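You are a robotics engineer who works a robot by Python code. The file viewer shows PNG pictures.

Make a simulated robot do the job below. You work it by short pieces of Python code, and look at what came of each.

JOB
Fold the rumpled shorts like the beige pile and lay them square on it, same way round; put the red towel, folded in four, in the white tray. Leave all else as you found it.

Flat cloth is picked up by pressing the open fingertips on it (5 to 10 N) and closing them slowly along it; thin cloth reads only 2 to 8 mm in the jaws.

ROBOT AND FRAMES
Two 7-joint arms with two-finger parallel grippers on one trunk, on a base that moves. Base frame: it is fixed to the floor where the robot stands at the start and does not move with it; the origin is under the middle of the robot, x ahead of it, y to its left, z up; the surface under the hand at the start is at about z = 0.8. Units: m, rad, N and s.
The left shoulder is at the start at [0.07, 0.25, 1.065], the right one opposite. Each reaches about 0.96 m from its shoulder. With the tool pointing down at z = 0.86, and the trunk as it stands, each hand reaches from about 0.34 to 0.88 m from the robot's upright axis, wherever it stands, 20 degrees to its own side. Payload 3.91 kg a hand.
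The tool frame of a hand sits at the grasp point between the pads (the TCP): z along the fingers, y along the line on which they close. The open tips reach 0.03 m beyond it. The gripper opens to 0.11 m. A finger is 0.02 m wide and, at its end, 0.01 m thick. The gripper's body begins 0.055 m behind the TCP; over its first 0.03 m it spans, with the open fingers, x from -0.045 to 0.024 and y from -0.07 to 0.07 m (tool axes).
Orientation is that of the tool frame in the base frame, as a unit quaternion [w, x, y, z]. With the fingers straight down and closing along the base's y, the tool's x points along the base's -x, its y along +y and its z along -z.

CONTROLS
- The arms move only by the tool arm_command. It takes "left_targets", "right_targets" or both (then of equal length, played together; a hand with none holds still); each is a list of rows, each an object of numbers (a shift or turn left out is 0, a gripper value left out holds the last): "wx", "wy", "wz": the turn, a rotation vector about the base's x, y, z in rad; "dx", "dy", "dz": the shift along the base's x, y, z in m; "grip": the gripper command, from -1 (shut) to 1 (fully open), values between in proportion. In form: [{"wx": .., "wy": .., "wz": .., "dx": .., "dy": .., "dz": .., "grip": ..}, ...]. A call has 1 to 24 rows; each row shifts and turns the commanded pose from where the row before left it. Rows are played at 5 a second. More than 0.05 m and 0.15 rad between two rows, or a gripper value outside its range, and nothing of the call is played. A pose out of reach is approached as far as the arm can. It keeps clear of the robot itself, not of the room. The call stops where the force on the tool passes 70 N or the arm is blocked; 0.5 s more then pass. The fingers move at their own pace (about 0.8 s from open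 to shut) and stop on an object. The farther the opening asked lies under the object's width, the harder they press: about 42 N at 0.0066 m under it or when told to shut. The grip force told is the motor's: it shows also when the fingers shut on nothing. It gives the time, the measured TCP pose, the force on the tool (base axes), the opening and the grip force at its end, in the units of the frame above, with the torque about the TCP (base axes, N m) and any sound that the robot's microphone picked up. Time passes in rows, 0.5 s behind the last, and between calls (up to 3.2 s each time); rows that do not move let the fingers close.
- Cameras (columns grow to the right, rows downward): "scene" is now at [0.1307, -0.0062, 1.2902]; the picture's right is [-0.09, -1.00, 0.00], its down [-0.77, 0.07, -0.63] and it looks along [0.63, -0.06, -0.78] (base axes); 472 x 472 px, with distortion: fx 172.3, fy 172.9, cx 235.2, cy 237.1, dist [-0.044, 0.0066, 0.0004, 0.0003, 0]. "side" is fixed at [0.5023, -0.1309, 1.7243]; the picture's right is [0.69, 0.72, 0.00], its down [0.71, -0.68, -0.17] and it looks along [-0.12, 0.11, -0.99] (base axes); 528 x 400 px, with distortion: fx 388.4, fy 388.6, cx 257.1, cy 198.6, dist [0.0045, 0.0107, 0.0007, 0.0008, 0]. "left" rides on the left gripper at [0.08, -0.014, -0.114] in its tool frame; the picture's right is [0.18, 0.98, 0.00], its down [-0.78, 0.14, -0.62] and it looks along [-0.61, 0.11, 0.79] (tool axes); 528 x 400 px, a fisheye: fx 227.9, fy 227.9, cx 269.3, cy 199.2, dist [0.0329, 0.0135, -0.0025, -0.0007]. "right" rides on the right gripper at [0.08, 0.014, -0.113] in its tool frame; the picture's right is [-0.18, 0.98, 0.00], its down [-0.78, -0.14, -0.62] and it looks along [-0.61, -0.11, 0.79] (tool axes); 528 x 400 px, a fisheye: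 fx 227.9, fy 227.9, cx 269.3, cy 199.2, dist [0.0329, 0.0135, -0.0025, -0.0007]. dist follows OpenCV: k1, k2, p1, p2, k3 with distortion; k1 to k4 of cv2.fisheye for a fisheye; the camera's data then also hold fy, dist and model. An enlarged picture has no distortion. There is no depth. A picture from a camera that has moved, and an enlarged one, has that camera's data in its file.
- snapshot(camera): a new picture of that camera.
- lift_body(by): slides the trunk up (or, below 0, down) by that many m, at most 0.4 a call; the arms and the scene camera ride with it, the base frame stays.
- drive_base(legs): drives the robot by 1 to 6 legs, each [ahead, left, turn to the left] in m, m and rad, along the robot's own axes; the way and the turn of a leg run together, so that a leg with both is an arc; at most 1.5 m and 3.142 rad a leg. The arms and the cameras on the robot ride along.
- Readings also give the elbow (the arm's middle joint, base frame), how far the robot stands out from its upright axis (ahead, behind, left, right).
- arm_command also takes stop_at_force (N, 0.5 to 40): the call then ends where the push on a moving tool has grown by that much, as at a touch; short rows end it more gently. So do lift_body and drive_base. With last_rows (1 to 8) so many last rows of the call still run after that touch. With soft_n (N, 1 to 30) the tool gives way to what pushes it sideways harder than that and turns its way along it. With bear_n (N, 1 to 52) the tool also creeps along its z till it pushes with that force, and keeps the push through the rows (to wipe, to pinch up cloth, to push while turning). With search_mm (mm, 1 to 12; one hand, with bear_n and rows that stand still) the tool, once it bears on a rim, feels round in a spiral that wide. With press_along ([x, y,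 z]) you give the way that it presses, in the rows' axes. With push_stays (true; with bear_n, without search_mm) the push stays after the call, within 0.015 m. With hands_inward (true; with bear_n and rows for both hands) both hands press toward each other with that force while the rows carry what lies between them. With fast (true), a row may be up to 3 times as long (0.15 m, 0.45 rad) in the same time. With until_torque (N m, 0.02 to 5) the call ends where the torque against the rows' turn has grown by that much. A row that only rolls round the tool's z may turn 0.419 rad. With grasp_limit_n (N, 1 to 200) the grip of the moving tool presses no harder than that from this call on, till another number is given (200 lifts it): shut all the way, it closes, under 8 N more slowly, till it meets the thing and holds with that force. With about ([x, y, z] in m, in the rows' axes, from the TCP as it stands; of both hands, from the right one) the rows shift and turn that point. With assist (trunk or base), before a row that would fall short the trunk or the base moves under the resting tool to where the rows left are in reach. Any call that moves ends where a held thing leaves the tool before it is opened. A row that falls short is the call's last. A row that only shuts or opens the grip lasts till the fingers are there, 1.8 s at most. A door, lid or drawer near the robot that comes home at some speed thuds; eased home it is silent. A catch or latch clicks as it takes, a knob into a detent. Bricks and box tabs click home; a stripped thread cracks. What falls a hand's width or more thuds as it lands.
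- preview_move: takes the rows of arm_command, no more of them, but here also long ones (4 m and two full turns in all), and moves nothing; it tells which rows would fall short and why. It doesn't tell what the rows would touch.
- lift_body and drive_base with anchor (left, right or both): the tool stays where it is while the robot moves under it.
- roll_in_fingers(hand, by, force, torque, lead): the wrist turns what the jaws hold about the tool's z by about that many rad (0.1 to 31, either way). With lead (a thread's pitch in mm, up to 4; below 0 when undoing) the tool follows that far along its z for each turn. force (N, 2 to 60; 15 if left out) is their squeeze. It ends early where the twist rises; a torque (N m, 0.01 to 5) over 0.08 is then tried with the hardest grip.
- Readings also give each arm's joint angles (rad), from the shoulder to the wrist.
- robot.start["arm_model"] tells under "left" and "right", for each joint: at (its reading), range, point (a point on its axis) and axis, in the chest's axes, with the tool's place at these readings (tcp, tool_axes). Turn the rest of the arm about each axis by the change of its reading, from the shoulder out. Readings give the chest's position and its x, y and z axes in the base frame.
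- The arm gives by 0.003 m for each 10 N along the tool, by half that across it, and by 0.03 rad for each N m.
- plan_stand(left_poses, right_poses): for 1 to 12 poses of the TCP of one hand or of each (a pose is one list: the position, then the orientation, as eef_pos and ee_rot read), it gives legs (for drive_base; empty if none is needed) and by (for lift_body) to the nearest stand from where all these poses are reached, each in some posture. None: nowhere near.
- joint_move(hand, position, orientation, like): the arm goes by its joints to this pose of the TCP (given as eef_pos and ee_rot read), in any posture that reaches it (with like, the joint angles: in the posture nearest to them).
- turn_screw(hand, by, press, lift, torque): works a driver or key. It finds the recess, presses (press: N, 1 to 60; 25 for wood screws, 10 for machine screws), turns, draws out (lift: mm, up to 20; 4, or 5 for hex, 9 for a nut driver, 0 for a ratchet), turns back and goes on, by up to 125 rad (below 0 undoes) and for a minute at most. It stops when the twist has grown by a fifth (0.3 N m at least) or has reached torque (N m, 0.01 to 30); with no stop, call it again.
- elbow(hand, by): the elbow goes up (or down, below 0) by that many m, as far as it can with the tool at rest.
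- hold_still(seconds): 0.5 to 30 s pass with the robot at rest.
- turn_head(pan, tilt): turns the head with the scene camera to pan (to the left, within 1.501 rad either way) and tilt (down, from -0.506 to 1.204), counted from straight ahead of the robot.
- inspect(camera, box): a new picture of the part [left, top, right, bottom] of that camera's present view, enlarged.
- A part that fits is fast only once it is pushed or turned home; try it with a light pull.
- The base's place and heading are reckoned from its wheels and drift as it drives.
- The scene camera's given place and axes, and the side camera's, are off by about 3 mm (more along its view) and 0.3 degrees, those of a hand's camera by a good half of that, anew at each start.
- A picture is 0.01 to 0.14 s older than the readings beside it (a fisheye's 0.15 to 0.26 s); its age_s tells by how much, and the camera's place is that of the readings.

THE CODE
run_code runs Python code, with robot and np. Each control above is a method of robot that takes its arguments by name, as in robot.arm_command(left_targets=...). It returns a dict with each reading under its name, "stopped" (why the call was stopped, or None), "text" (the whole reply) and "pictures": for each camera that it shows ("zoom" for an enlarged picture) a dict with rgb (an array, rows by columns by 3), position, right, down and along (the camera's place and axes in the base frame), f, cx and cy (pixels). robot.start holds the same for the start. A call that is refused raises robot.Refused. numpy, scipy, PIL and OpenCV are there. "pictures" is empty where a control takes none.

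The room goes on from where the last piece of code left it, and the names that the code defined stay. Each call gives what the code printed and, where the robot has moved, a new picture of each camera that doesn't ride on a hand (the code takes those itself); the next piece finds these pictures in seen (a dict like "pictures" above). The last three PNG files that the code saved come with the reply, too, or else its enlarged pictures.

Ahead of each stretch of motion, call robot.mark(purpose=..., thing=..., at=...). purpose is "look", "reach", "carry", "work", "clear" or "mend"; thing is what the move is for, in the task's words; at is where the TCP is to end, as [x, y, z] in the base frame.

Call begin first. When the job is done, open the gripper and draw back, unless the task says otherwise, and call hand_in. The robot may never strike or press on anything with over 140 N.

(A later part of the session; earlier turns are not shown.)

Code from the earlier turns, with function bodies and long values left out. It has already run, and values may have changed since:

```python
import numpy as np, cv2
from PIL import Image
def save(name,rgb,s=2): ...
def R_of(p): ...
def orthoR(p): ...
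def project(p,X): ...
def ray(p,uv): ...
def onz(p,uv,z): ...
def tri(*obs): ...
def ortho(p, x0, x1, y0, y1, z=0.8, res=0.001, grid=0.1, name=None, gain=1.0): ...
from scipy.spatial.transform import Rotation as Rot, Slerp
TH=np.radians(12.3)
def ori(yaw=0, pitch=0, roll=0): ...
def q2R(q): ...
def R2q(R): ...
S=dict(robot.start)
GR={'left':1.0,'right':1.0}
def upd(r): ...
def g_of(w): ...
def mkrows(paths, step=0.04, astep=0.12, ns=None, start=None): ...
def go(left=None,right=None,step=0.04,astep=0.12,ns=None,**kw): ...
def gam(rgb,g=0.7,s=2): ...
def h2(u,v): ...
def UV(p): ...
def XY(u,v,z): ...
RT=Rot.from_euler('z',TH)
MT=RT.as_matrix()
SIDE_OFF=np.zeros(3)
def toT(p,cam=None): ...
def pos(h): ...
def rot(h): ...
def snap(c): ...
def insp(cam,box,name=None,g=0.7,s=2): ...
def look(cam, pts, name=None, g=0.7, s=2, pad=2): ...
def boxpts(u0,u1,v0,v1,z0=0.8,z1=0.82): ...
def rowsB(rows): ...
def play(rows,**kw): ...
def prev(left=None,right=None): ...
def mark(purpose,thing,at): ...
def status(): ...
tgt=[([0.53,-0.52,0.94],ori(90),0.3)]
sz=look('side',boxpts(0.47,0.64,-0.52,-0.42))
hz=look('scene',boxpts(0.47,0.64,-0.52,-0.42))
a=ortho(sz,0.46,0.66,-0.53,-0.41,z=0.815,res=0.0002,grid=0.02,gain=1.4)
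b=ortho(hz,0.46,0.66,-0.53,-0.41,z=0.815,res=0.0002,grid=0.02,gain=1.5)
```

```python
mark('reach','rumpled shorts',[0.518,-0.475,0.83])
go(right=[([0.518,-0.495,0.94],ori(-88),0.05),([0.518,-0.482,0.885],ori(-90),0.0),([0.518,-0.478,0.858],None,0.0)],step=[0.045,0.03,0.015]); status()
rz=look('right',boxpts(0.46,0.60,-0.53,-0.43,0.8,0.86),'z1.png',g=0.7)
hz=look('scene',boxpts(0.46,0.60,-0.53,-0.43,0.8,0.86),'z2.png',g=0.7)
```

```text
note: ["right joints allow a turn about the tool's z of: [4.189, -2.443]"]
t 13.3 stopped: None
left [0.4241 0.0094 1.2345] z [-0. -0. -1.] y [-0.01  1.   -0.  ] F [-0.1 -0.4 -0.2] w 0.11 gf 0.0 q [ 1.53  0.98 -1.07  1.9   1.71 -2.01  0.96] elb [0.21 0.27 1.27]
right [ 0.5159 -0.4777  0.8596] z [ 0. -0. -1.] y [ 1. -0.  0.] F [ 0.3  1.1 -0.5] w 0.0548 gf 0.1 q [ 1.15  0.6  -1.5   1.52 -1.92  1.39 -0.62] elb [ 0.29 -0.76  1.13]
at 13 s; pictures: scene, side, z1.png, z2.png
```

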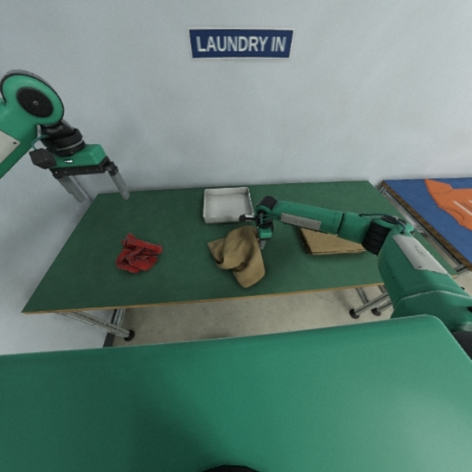

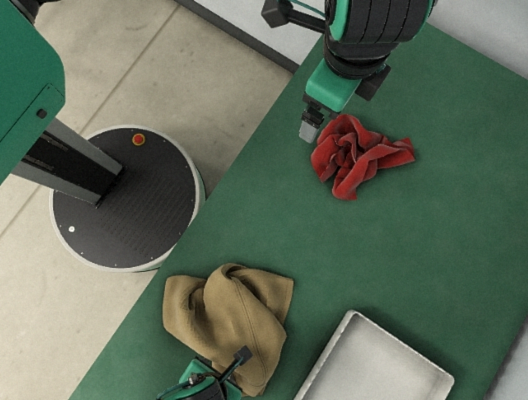

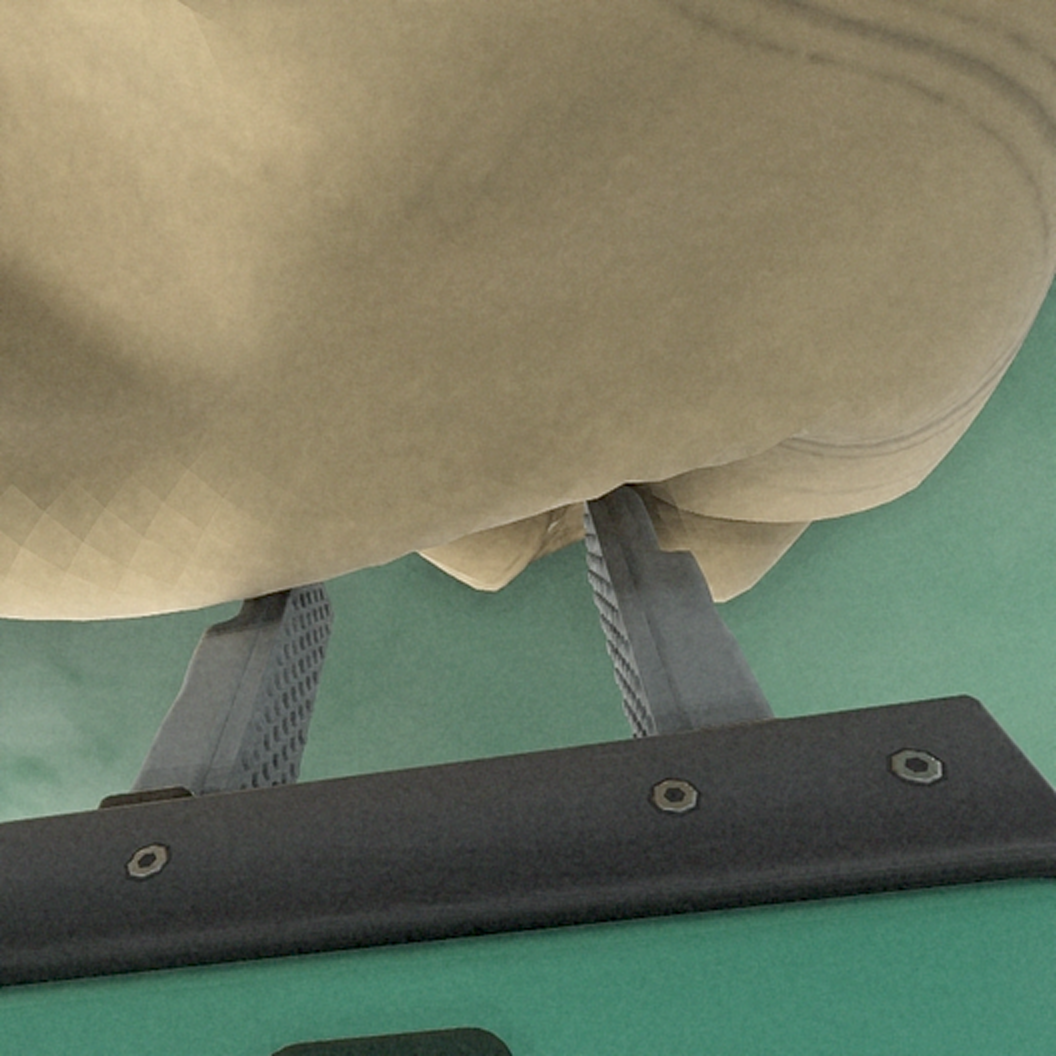

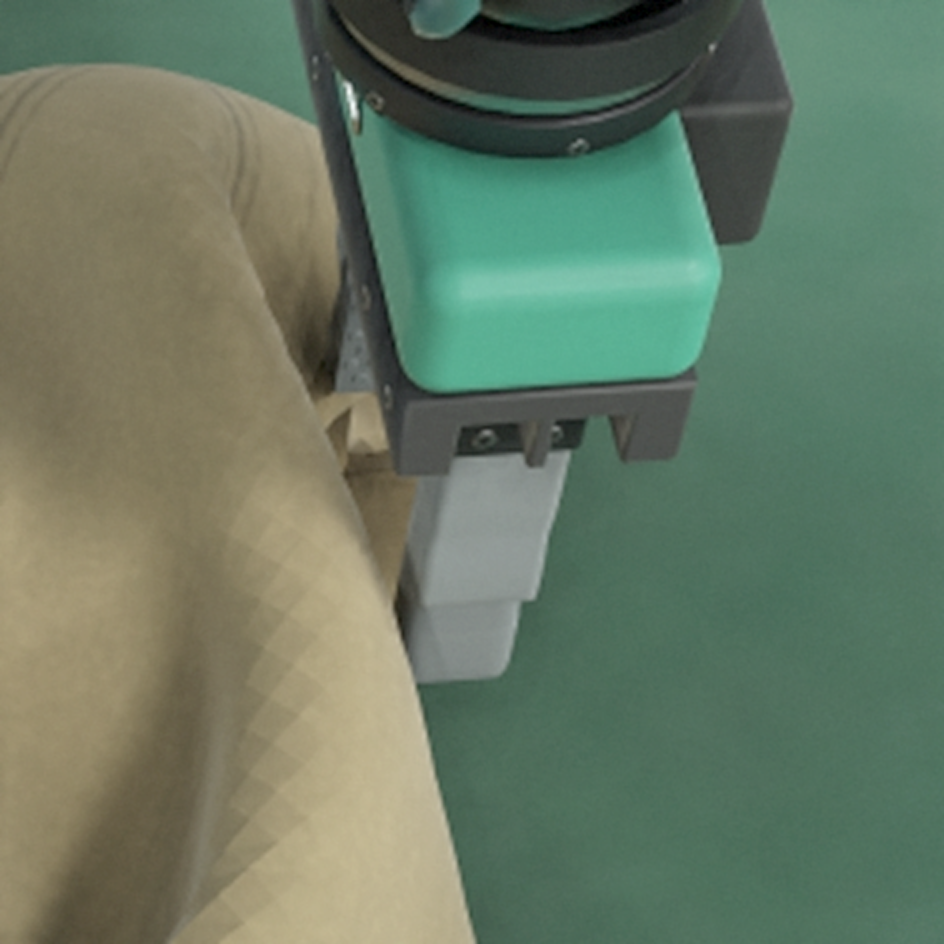

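```python
mark('reach','rumpled shorts',[0.517,-0.473,0.83])
go(right=[([0.517,-0.473,0.845],None,None),([0.517,-0.473,0.822],None,None)],step=0.005,stop_at_force=6); status()
def close(hands,n=6,bear=6,pre=1,post=2,shift=None):
    rows={}
    for h in hands:
        g0=GR[h]; d=np.zeros(3) if not shift or h not in shift else np.array(shift[h],float)/n
        rows[h]=[dict(grip=g0) for _ in range(pre)]+[dict(dx=d[0],dy=d[1],dz=d[2],grip=float(g0+(-1-g0)*(k+1)/n)) for k in range(n)]+[dict(grip=-1.0) for _ in range(post)]
    return play(rows,**(dict(bear_n=bear) if bear else {}))
close(['right']); status()
rz=look('right',boxpts(0.46,0.60,-0.53,-0.43,0.8,0.86),'z1.png',g=0.7)
```

```text
STOPPED: stopped in row 8 (right hand): the force on the tool changed by as much as was asked; the commanded pose now lies on the row's line, as far along as the tool got
note: ["right joints allow a turn about the tool's z of: [4.189, -2.443]", "stopped in row 8 (right hand): the force on the tool changed by as much as was asked; the commanded pose now lies on the row's line, as far along as the tool got"]
t 15.3 stopped: stopped in row 8 (right hand): the force on the tool changed by as much as was asked; the commanded pose now lies on the row's line, as far along as the tool got
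left [0.4242 0.0093 1.2343] z [-0. -0. -1.] y [-0.01  1.   -0.  ] F [-0.1 -0.2 -0.1] w 0.11 gf 0.1 q [ 1.53  0.98 -1.07  1.9   1.71 -2.01  0.96] elb [0.21 0.27 1.26]
right [ 0.5177 -0.473   0.8387] z [ 0. -0. -1.] y [ 1. -0.  0.] F [ 0.2 -0.8  3.4] w 0.0548 gf 0.1 q [ 1.13  0.57 -1.52  1.49 -1.94  1.35 -0.62] elb [ 0.29 -0.75  1.12]
note: ["right joints allow a turn about the tool's z of: [4.189, -2.443]"]
t 18.5 stopped: None
left [0.4238 0.0095 1.2345] z [-0. -0. -1.] y [-0.01  1.   -0.  ] F [-0.1  0.  -0.1] w 0.11 gf 0.1 q [ 1.53  0.98 -1.07  1.9   1.71 -2.01  0.95] elb [0.21 0.27 1.26]
right [ 0.5175 -0.4733  0.8354] z [ 0. -0. -1.] y [1. 0. 0.] F [-0.1 -0.6  6.7] w 0.0038 gf 29.2 q [ 1.12  0.57 -1.52  1.48 -1.94  1.35 -0.63] elb [ 0.29 -0.75  1.11]
at 19 s; pictures: scene, side, z1.png
```

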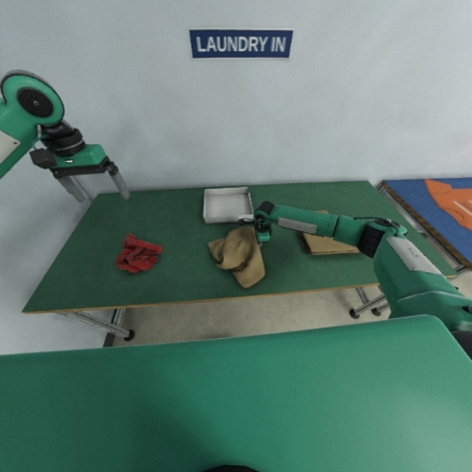

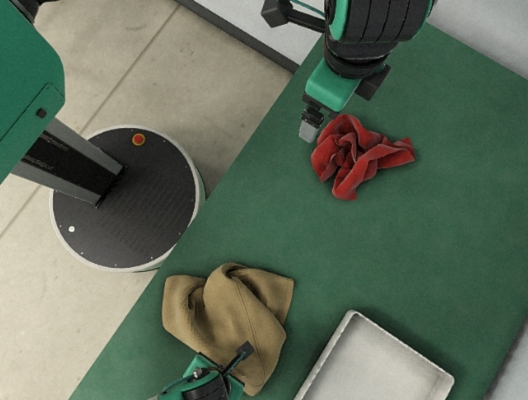

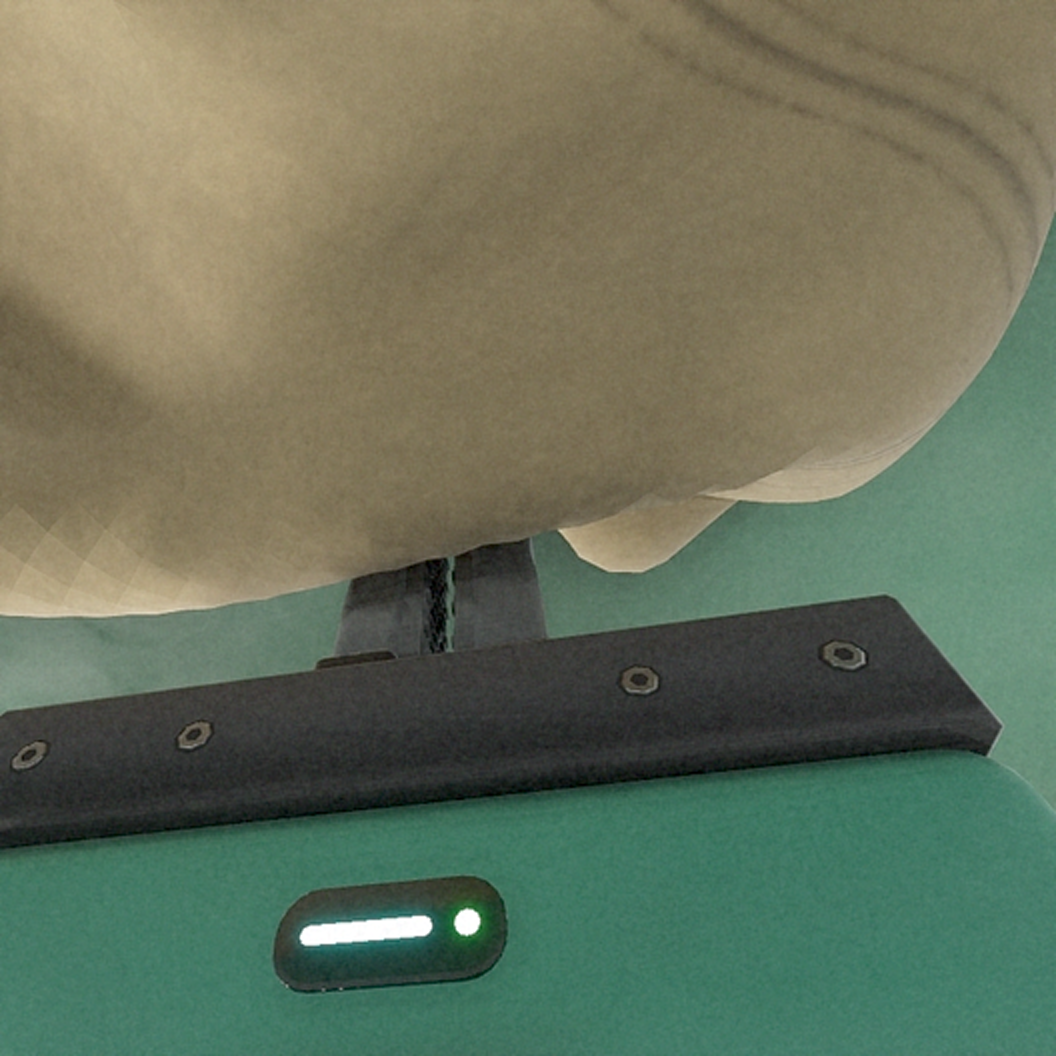

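```python
def oriz(z,y):
    z=np.array(z,float);z/=np.linalg.norm(z);y=np.array(y,float);y-=z*(y@z);y/=np.linalg.norm(y)
    return Rot.from_matrix(np.stack([np.cross(y,z),y,z],1))
def tilt(axis,deg,R): return Rot.from_rotvec(np.radians(deg)*np.array(axis,float)/np.linalg.norm(axis))*R
path=[([0.512,-0.495,0.865],None,None),([0.50,-0.51,0.95],None,None),([0.48,-0.47,1.15],tilt([0,1,0],-15,ori(-90)),None),([0.46,-0.42,1.36],tilt([0,1,0],-50,ori(-90)),None)]
if prev(right=path):
    mark('work','rumpled shorts',[0.46,-0.42,1.36])
    go(right=path,step=[0.015,0.025,0.035,0.035]); status()
    hz=look('scene',boxpts(0.38,0.55,-0.65,-0.15,0.8,1.36),'z2.png',g=0.7)
```

```text
preview: every row is in reach
note: ["right joints allow a turn about the tool's z of: [3.316, -2.793]"]
t 23.1 stopped: None
left [0.4244 0.0094 1.2344] z [-0. -0. -1.] y [-0.01  1.   -0.  ] F [-0.1  0.1 -0.3] w 0.11 gf 0.1 q [ 1.53  0.98 -1.07  1.9   1.71 -2.01  0.95] elb [0.21 0.27 1.26]
right [ 0.4594 -0.4194  1.3573] z [ 0.76  0.   -0.65] y [0.65 0.   0.76] F [-0.4 -0.4 -2.9] w 0.0036 gf 27.8 q [ 1.82  0.61 -1.2   2.09 -2.02  1.8  -0.24] elb [ 0.3  -0.77  1.36]
at 23 s; pictures: scene, side, z2.png
```

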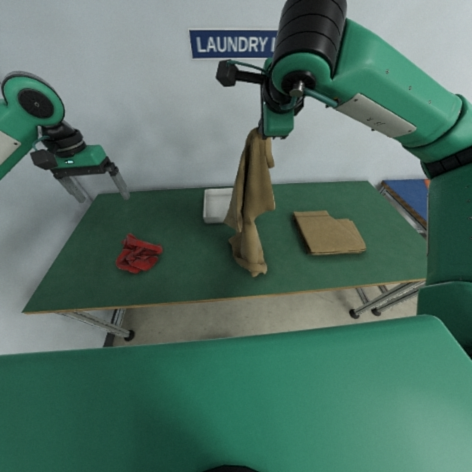

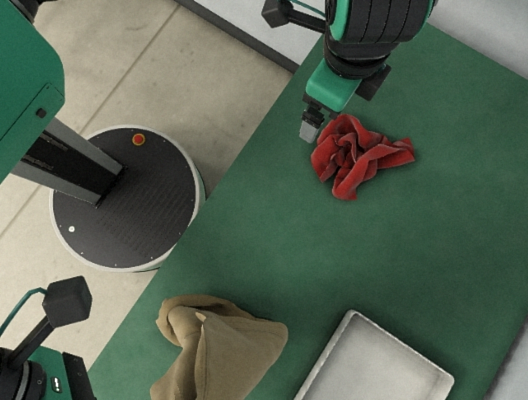

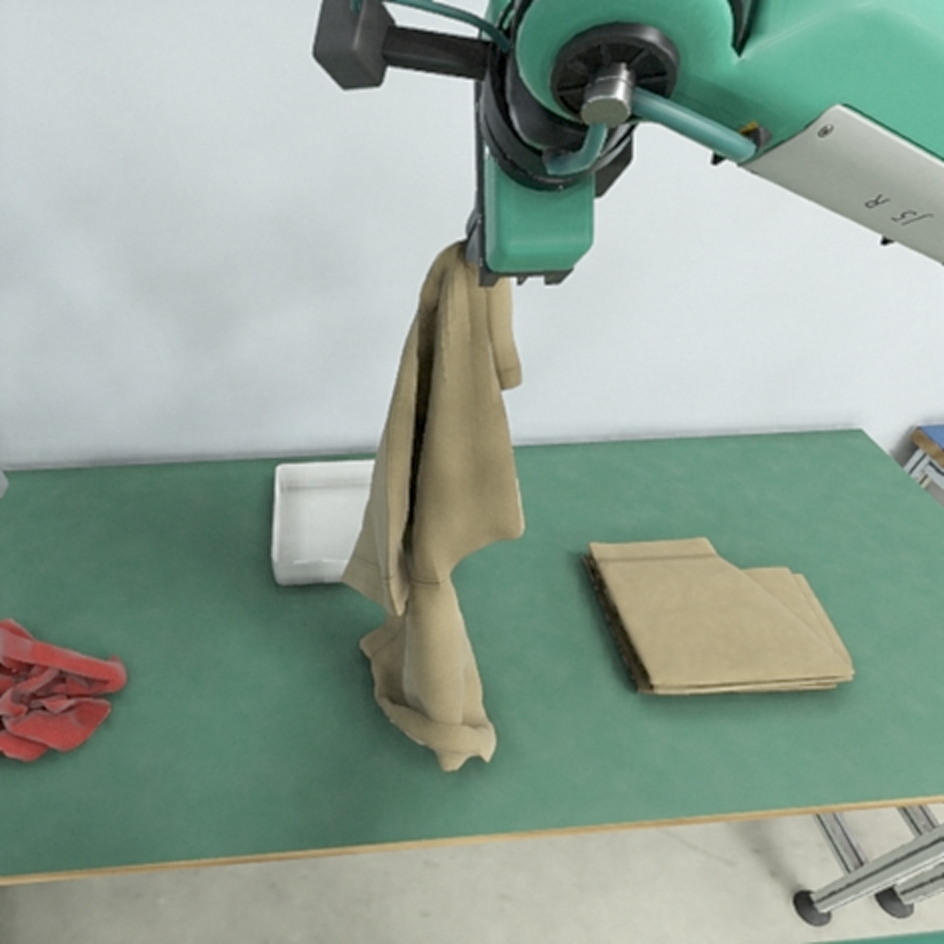

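```python
h1=insp('scene',[205,120,305,220],'z1.png'); h2_=insp('scene',[205,185,305,285],'z2.png')
pr=snap('right'); pl=snap('left'); Image.fromarray(np.vstack([gam(pr['rgb'],0.8,1.6),gam(pl['rgb'],0.8,1.6)])).save('z3.png')
```

```text
at 26 s; pictures: z1.png, z2.png, z3.png
```

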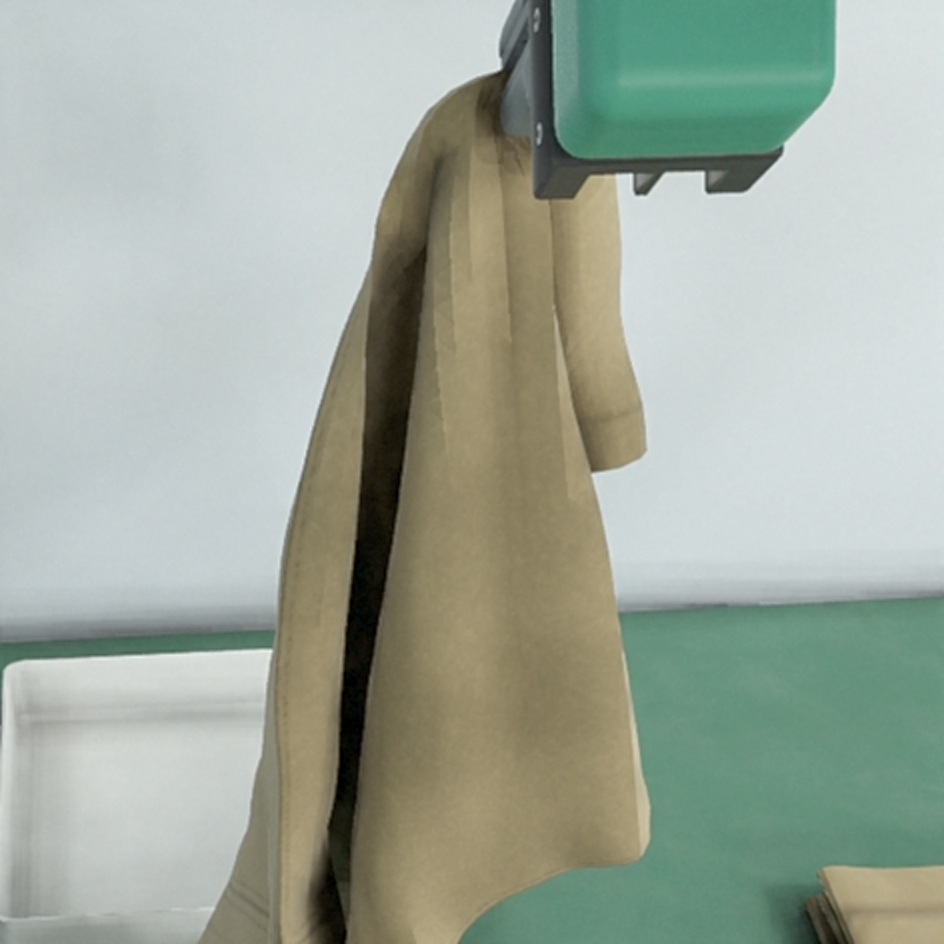

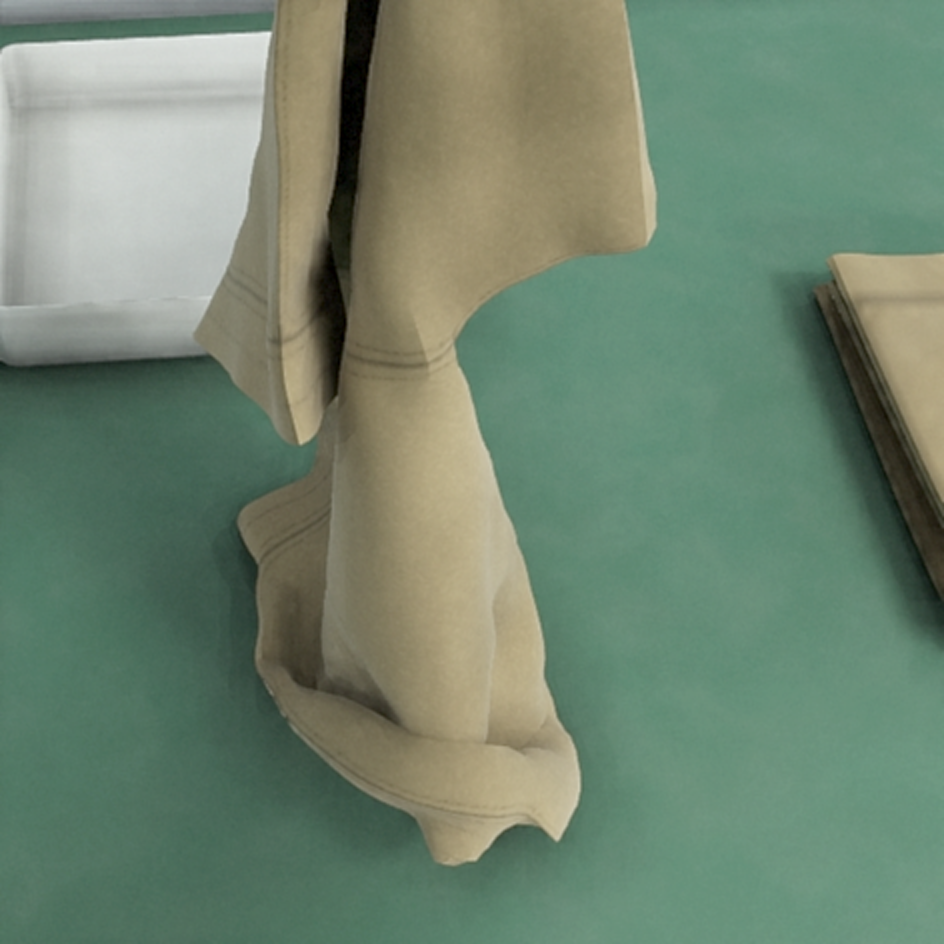

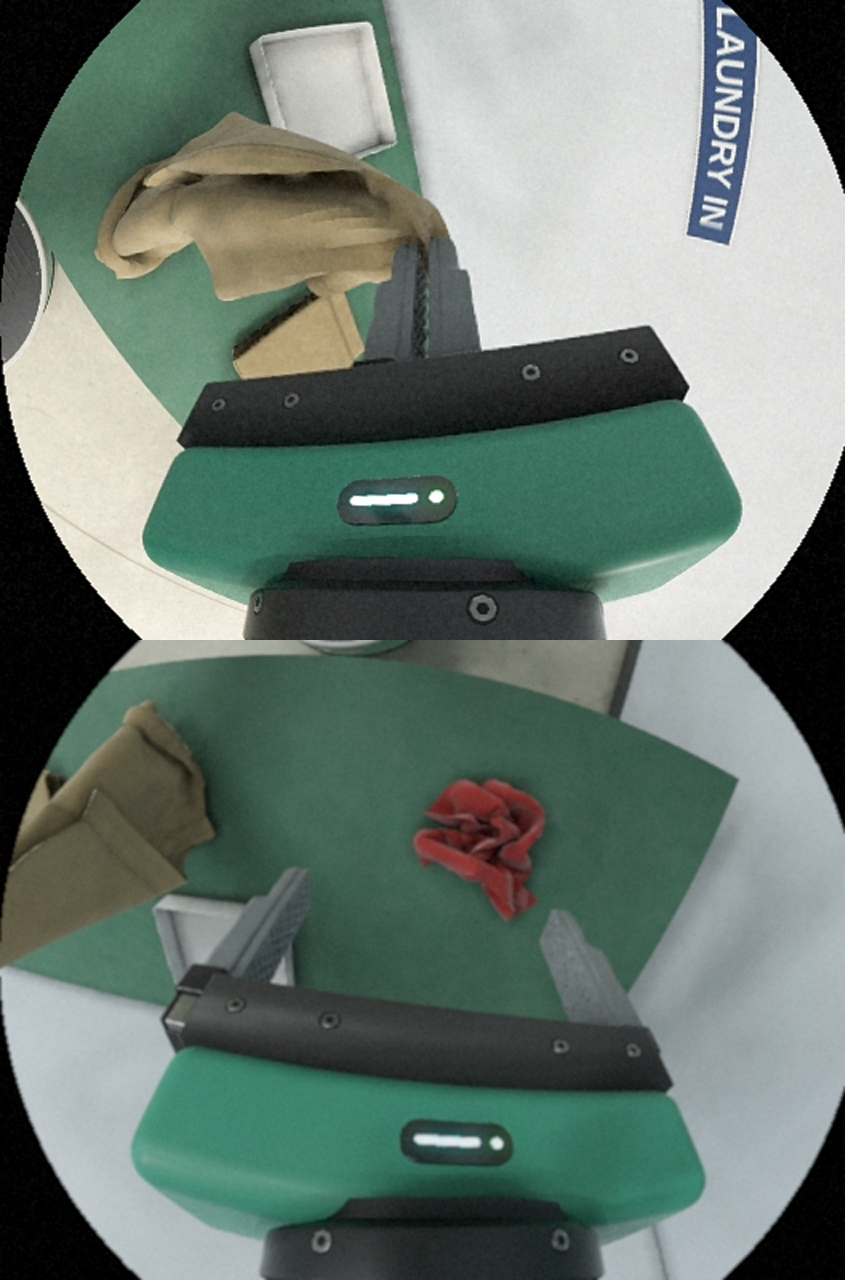

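```python
l1=insp('left',[35,30,145,170],'z1.png'); print(l1['rgb'].shape)
r1=insp('right',[55,60,190,195],'z2.png')
s1=insp('side',[140,280,300,400],'z3.png')
```

```text
(528, 528, 3)
at 26 s; pictures: z1.png, z2.png, z3.png
```

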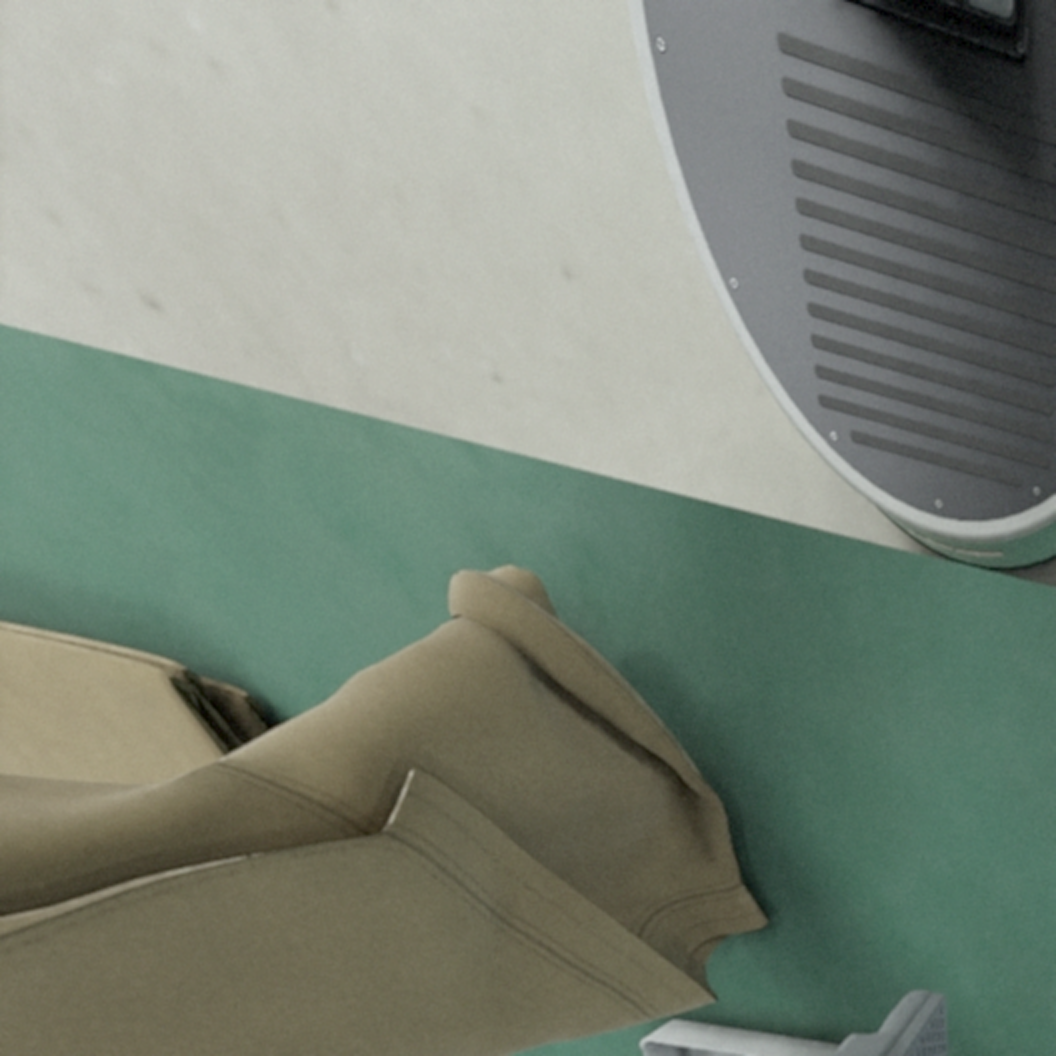

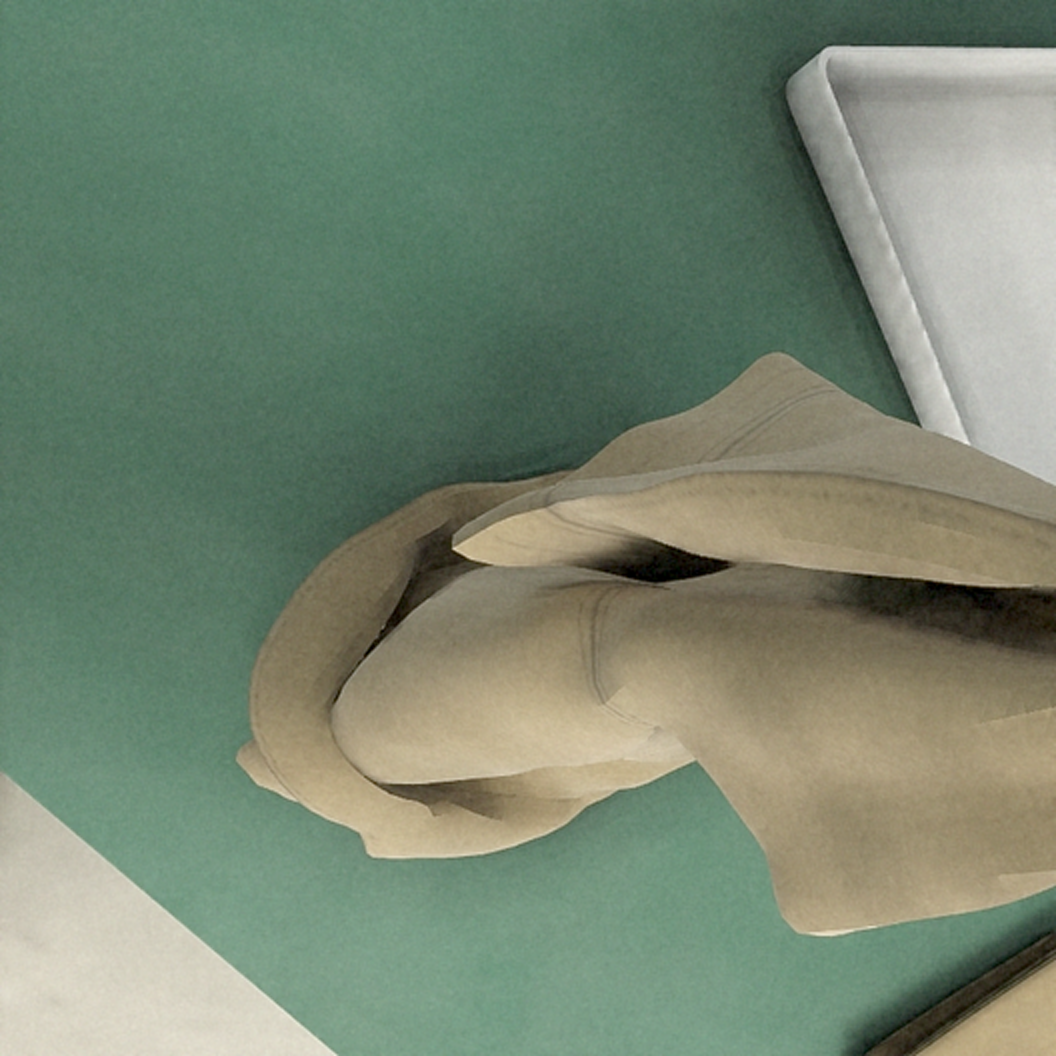

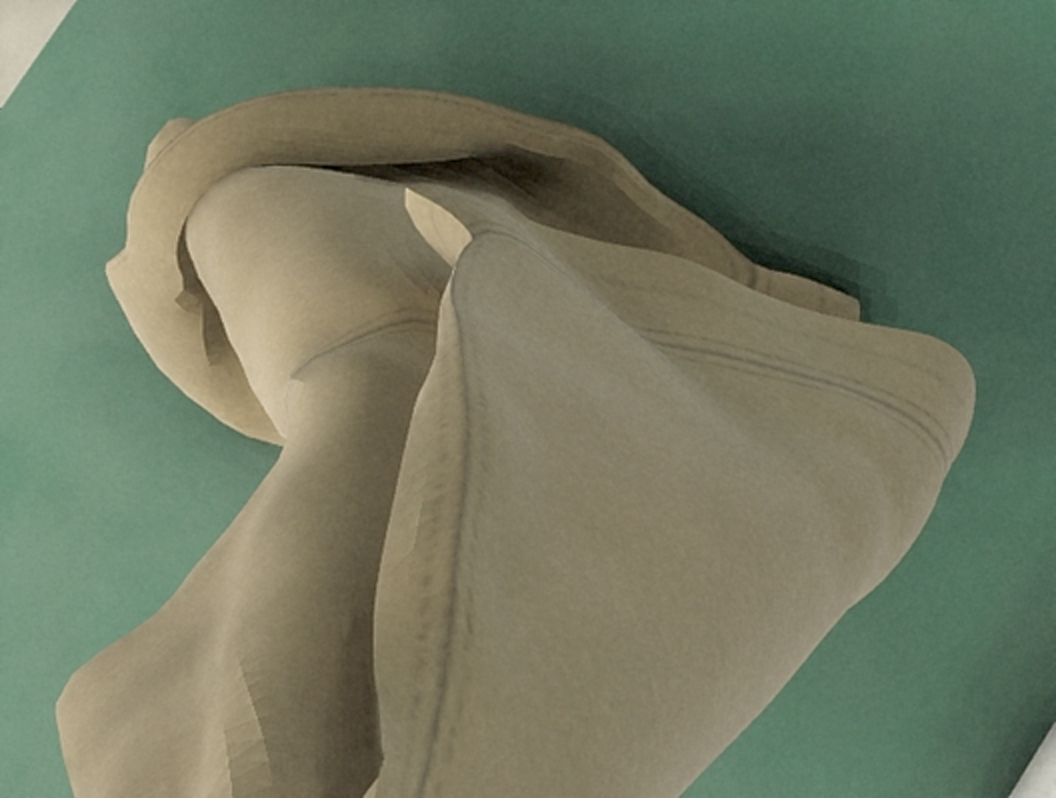

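```python
def T_(*obs):
    X,e=tri(*[(p,h2(*uv)) for p,uv in obs]); return X,e
print('W1',T_((h2_,(298,444)),(l1,(413,769)),(r1,(453,547)),(s1,(406,190))))
print('W1 band seam/side',T_((h2_,(278,342)),(l1,(385,830)),(r1,(552,505)),(s1,(472,236))))
print('far fold',T_((h2_,(194,337)),(l1,(718,999)),(r1,(775,352)),(s1,(970,370))))
print('W2',T_((h2_,(238,520)),(l1,(768,922)),(s1,(858,298))))
print('crotch',T_((h2_,(456,345)),(l1,(218,762)),(r1,(690,755))))
print('inner hem up',T_((h2_,(650,240)),(r1,(820,935)),(s1,(58,700))))
print('low1',T_((h2_,(455,862)),(r1,(238,755)),(s1,(175,120))),'low2',T_((h2_,(557,841)),(r1,(370,856)),(s1,(106,268))))
status()
```

```text
W1 (array([ 0.4256, -0.3508,  1.0328]), [0.0005, 0.0039, 0.0034, 0.0011])
W1 band seam/side (array([ 0.448 , -0.3455,  1.064 ]), [0.0009, 0.0029, 0.0029, 0.0017])
far fold (array([ 0.587 , -0.3156,  0.927 ]), [0.0014, 0.006, 0.0083, 0.0014])
W2 (array([ 0.5643, -0.3306,  0.8104]), [0.0022, 0.0026, 0.0026])
crotch (array([ 0.4405, -0.4158,  1.0584]), [0.007, 0.0056, 0.0076])
inner hem up (array([ 0.4301, -0.4698,  1.1221]), [0.0008, 0.0036, 0.0029])
low1 (array([ 0.3371, -0.4073,  0.8534]), [0.0038, 0.002, 0.0032]) low2 (array([ 0.3451, -0.4573,  0.8494]), [0.0005, 0.0026, 0.0024])
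t 23.1 stopped: None
left [0.4244 0.0094 1.2344] z [-0. -0. -1.] y [-0.01  1.   -0.  ] F [-0.1  0.1 -0.3] w 0.11 gf 0.1 q [ 1.53  0.98 -1.07  1.9   1.71 -2.01  0.95] elb [0.21 0.27 1.26]
right [ 0.4594 -0.4194  1.3573] z [ 0.76  0.   -0.65] y [0.65 0.   0.76] F [-0.4 -0.4 -2.9] w 0.0036 gf 27.8 q [ 1.82  0.61 -1.2   2.09 -2.02  1.8  -0.24] elb [ 0.3  -0.77  1.36]
at 26 s; pictures: none, as the robot has not moved
```

```python
W1=np.array([0.426,-0.350,1.034])
Rg=ori(12,90); zg=Rg.as_matrix()[:,2]; print(Rg.as_matrix().round(2))
pg=W1+0.004*zg+[0,0,0.003]
Rh=ori(12,5)
Rf=ori(90,-35)
Rf2=tilt([0,1,0],-40,Rf)
prev(left=[(pg-0.07*zg,Rg,-0.1),(pg,Rg,None),([0.42,-0.27,1.30],ori(30,30),None),([0.42,-0.14,1.33],Rf2,None)])
prev(left=[(pg-0.07*zg,Rg,-0.1),(pg,Rg,None),([0.42,-0.27,1.30],ori(30,30),None),([0.42,-0.14,1.30],Rf,None)])
print(Rf.as_matrix().round(2),Rf2.as_matrix().round(2))
```

```text
[[-0.   -0.21  0.98]
 [-0.    0.98  0.21]
 [-1.    0.   -0.  ]]
preview: left hand would fall short: row 1, 2, 3, 4 (row 1: the arm would meet the robot's body; short by 0.025 m and 0.087 rad; another posture of the arm reaches the last pose; with assist the robot looks for a place from which the rows are in reach)
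preview: left hand would fall short: row 1, 2, 3, 4 (row 1: the arm would meet the robot's body; short by 0.025 m and 0.087 rad; another posture of the arm reaches the last pose; with assist the robot looks for a place from which the rows are in reach)
[[-0.   -1.   -0.  ]
 [-0.82  0.   -0.57]
 [ 0.57 -0.   -0.82]] [[-0.37 -0.77  0.53]
 [-0.82  0.   -0.57]
 [ 0.44 -0.64 -0.63]]
at 26 s; pictures: scene, side
```

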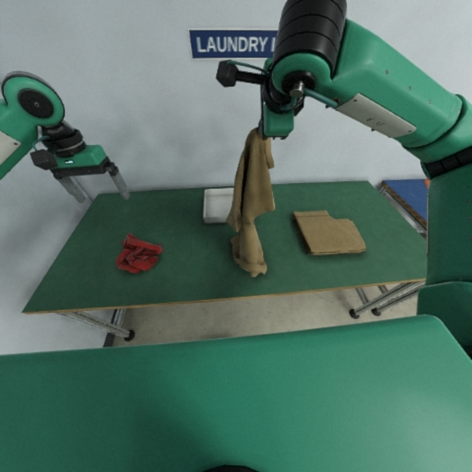

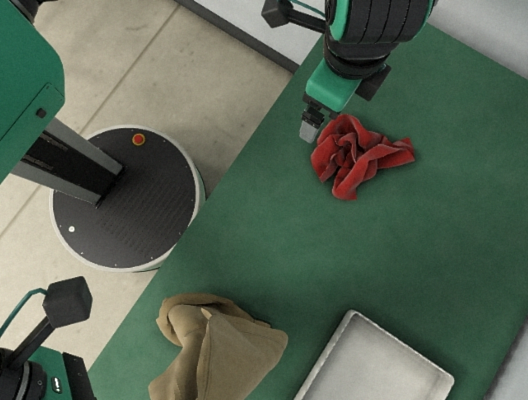

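```python
for yaw,pit in [(0,85),(-5,80),(5,70),(-10,90)]:
    Rg=ori(yaw,pit); zg=Rg.as_matrix()[:,2]; pg=W1+0.004*zg+[0,0,0.004]
    print(yaw,pit)
    prev(left=[(pg-0.055*zg,Rg,-0.1),(pg,Rg,None),([0.44,-0.27,1.28],ori(10,35),None),([0.44,-0.14,1.33],Rf2,None)])
```

```text
0 85
preview: every row is in reach
-5 80
preview: every row is in reach
5 70
preview: every row is in reach
-10 90
preview: every row is in reach
at 26 s; pictures: scene, side
```

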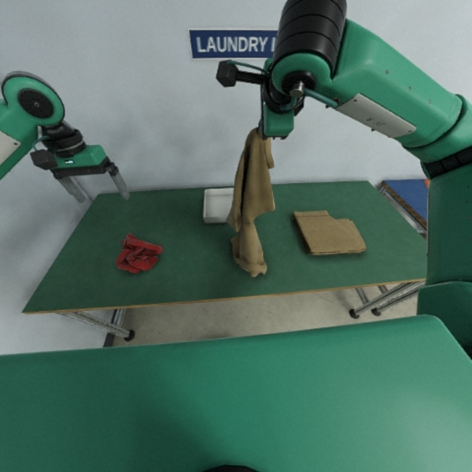

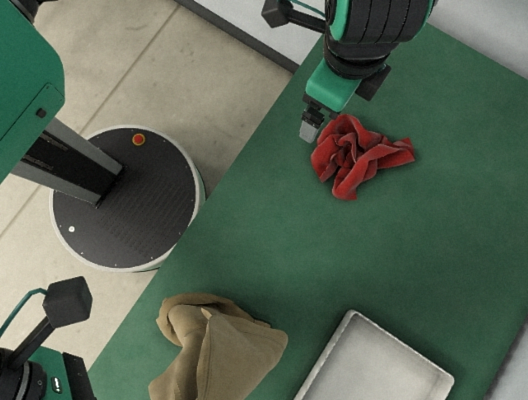

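```python
Rg=ori(0,85); zg=Rg.as_matrix()[:,2]; pg=W1+0.004*zg+[0,0,0.004]
mark('reach','rumpled shorts',pg)
go(left=[(pg-0.058*zg+[0,0.05,0.025],ori(0,78),-0.05),(pg-0.055*zg,Rg,-0.1)],step=[0.04,0.02]); status()
l1=look('left',boxpts(0.38,0.48,-0.40,-0.30,1.0,1.08),'z1.png'); h1=look('scene',boxpts(0.38,0.48,-0.40,-0.30,1.0,1.08),'z2.png'); s1=look('side',boxpts(0.38,0.48,-0.40,-0.30,1.0,1.08),'z3.png')
```

```text
note: ["left joints allow a turn about the tool's z of: [4.538, -2.094]"]
t 30.7 stopped: None
left [ 0.3729 -0.351   1.0432] z [ 1.    0.   -0.09] y [-0.  1. -0.] F [-0.2  0.1  0.4] w 0.0498 gf 0.0 q [ 0.96  0.19 -1.7   2.11 -0.59 -1.94  1.49] elb [0.29 0.   1.03]
right [ 0.4599 -0.4211  1.3573] z [ 0.77 -0.   -0.64] y [ 0.64 -0.    0.77] F [-0.5 -0.2 -2.5] w 0.0036 gf 28.0 q [ 1.82  0.61 -1.2   2.09 -2.02  1.79 -0.24] elb [ 0.3  -0.77  1.36]
at 31 s; pictures: scene, side, z1.png, z2.png, z3.png
```

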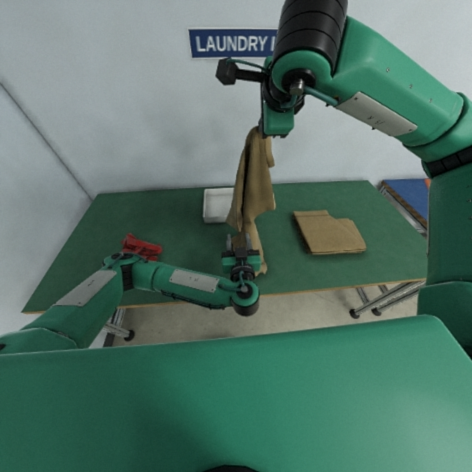

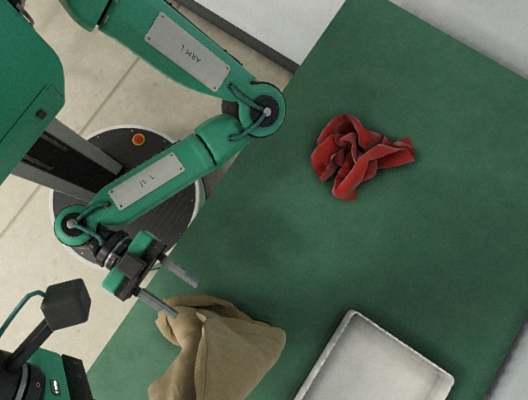

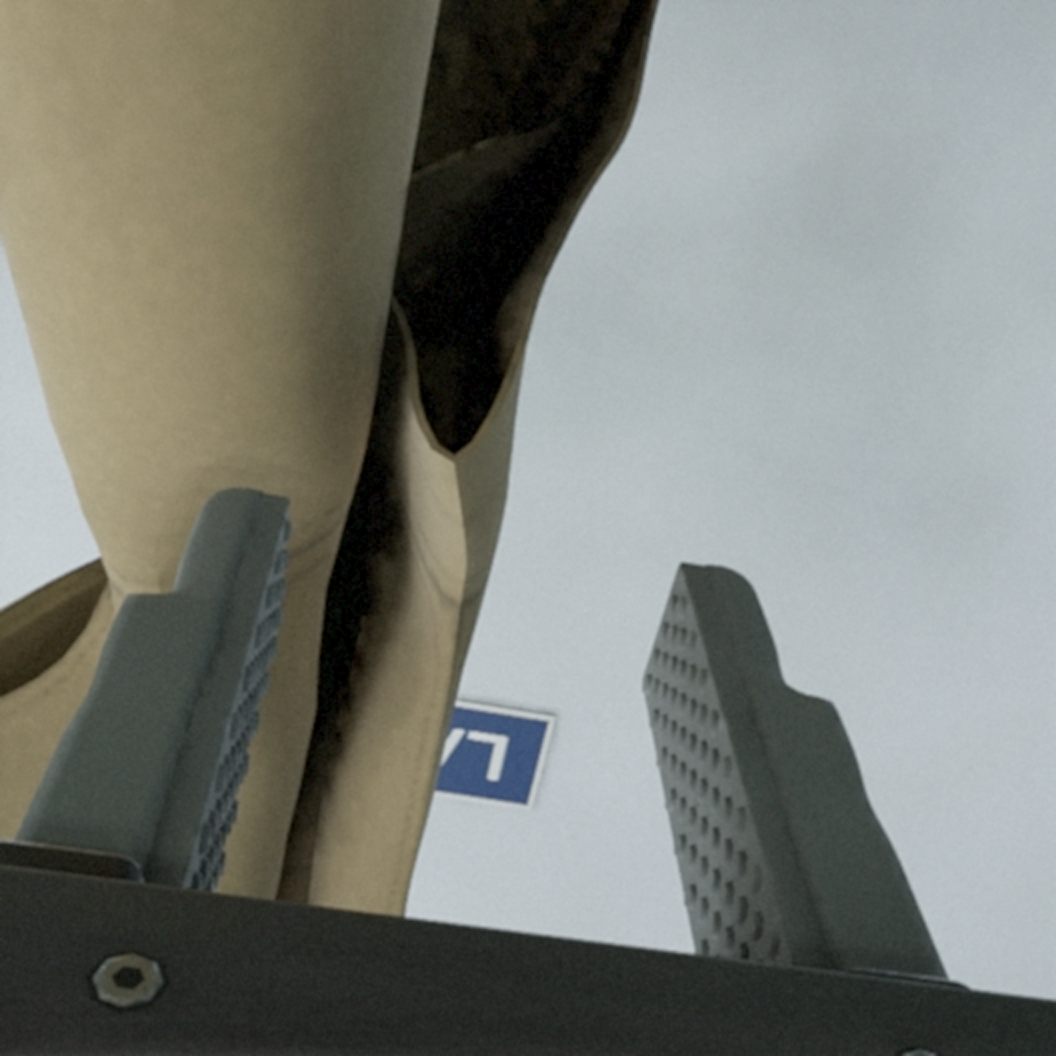

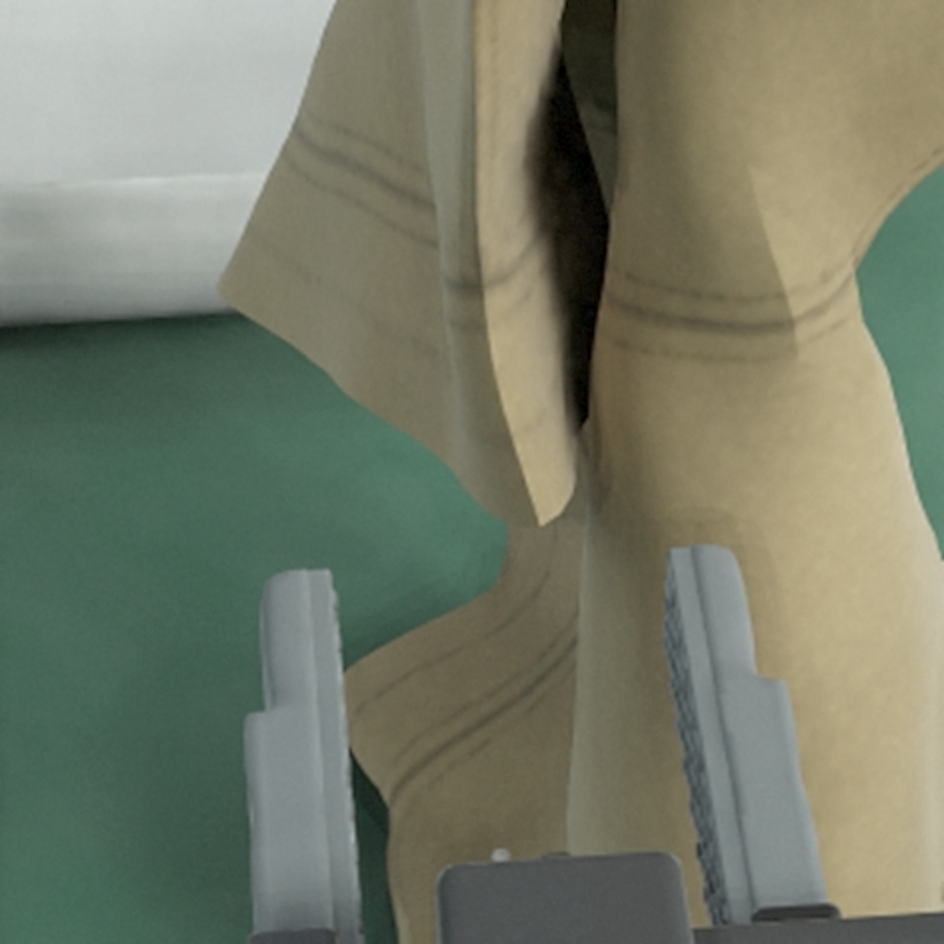

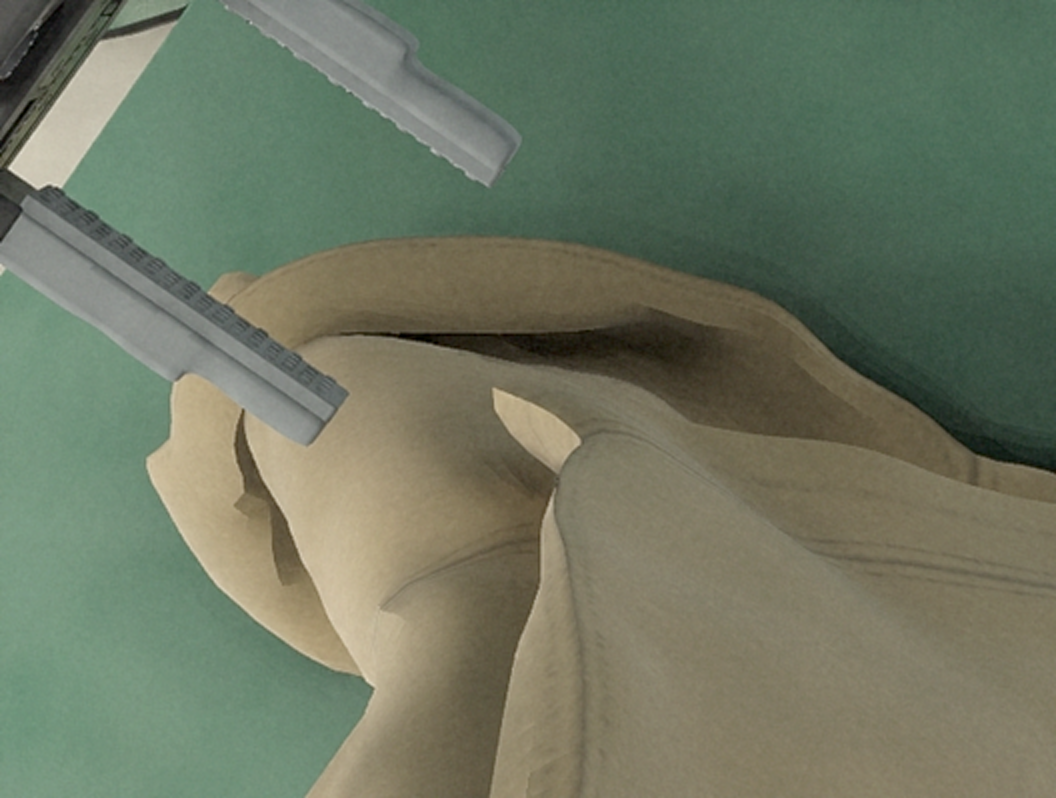

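```python
print(T_((l1,(455,455)),(h1,(543,524)),(s1,(494,388))))
pg=np.array([0.432,-0.342,1.039])
mark('reach','rumpled shorts',pg)
go(left=[([0.395,-0.343,1.041],None,-0.15),(pg,None,-0.15),(None,None,-1),(None,None,-1)],step=0.02,ns=[0,0,3,1]); status()
l1=look('left',boxpts(0.38,0.48,-0.40,-0.30,1.0,1.08),'z1.png'); h1=look('scene',boxpts(0.38,0.48,-0.40,-0.30,1.0,1.08),'z2.png')
```

```text
(array([ 0.4225, -0.359 ,  1.0311]), [0.0052, 0.0035, 0.0021])
note: ["left joints allow a turn about the tool's z of: [4.363, -2.094]"]
t 33.8 stopped: None
left [ 0.4327 -0.3414  1.039 ] z [ 1.    0.   -0.09] y [-0.  1.  0.] F [-0.2  0.4  0.6] w 0.003 gf 42.1 q [ 0.91  0.25 -1.57  2.02 -0.58 -1.74  1.46] elb [0.28 0.03 1.03]
right [ 0.46   -0.4211  1.3573] z [ 0.77 -0.   -0.64] y [ 0.64 -0.    0.77] F [-0.6 -0.2 -2.4] w 0.0036 gf 27.5 q [ 1.82  0.61 -1.2   2.09 -2.02  1.79 -0.24] elb [ 0.3  -0.77  1.36]
at 34 s; pictures: scene, side, z1.png, z2.png
```

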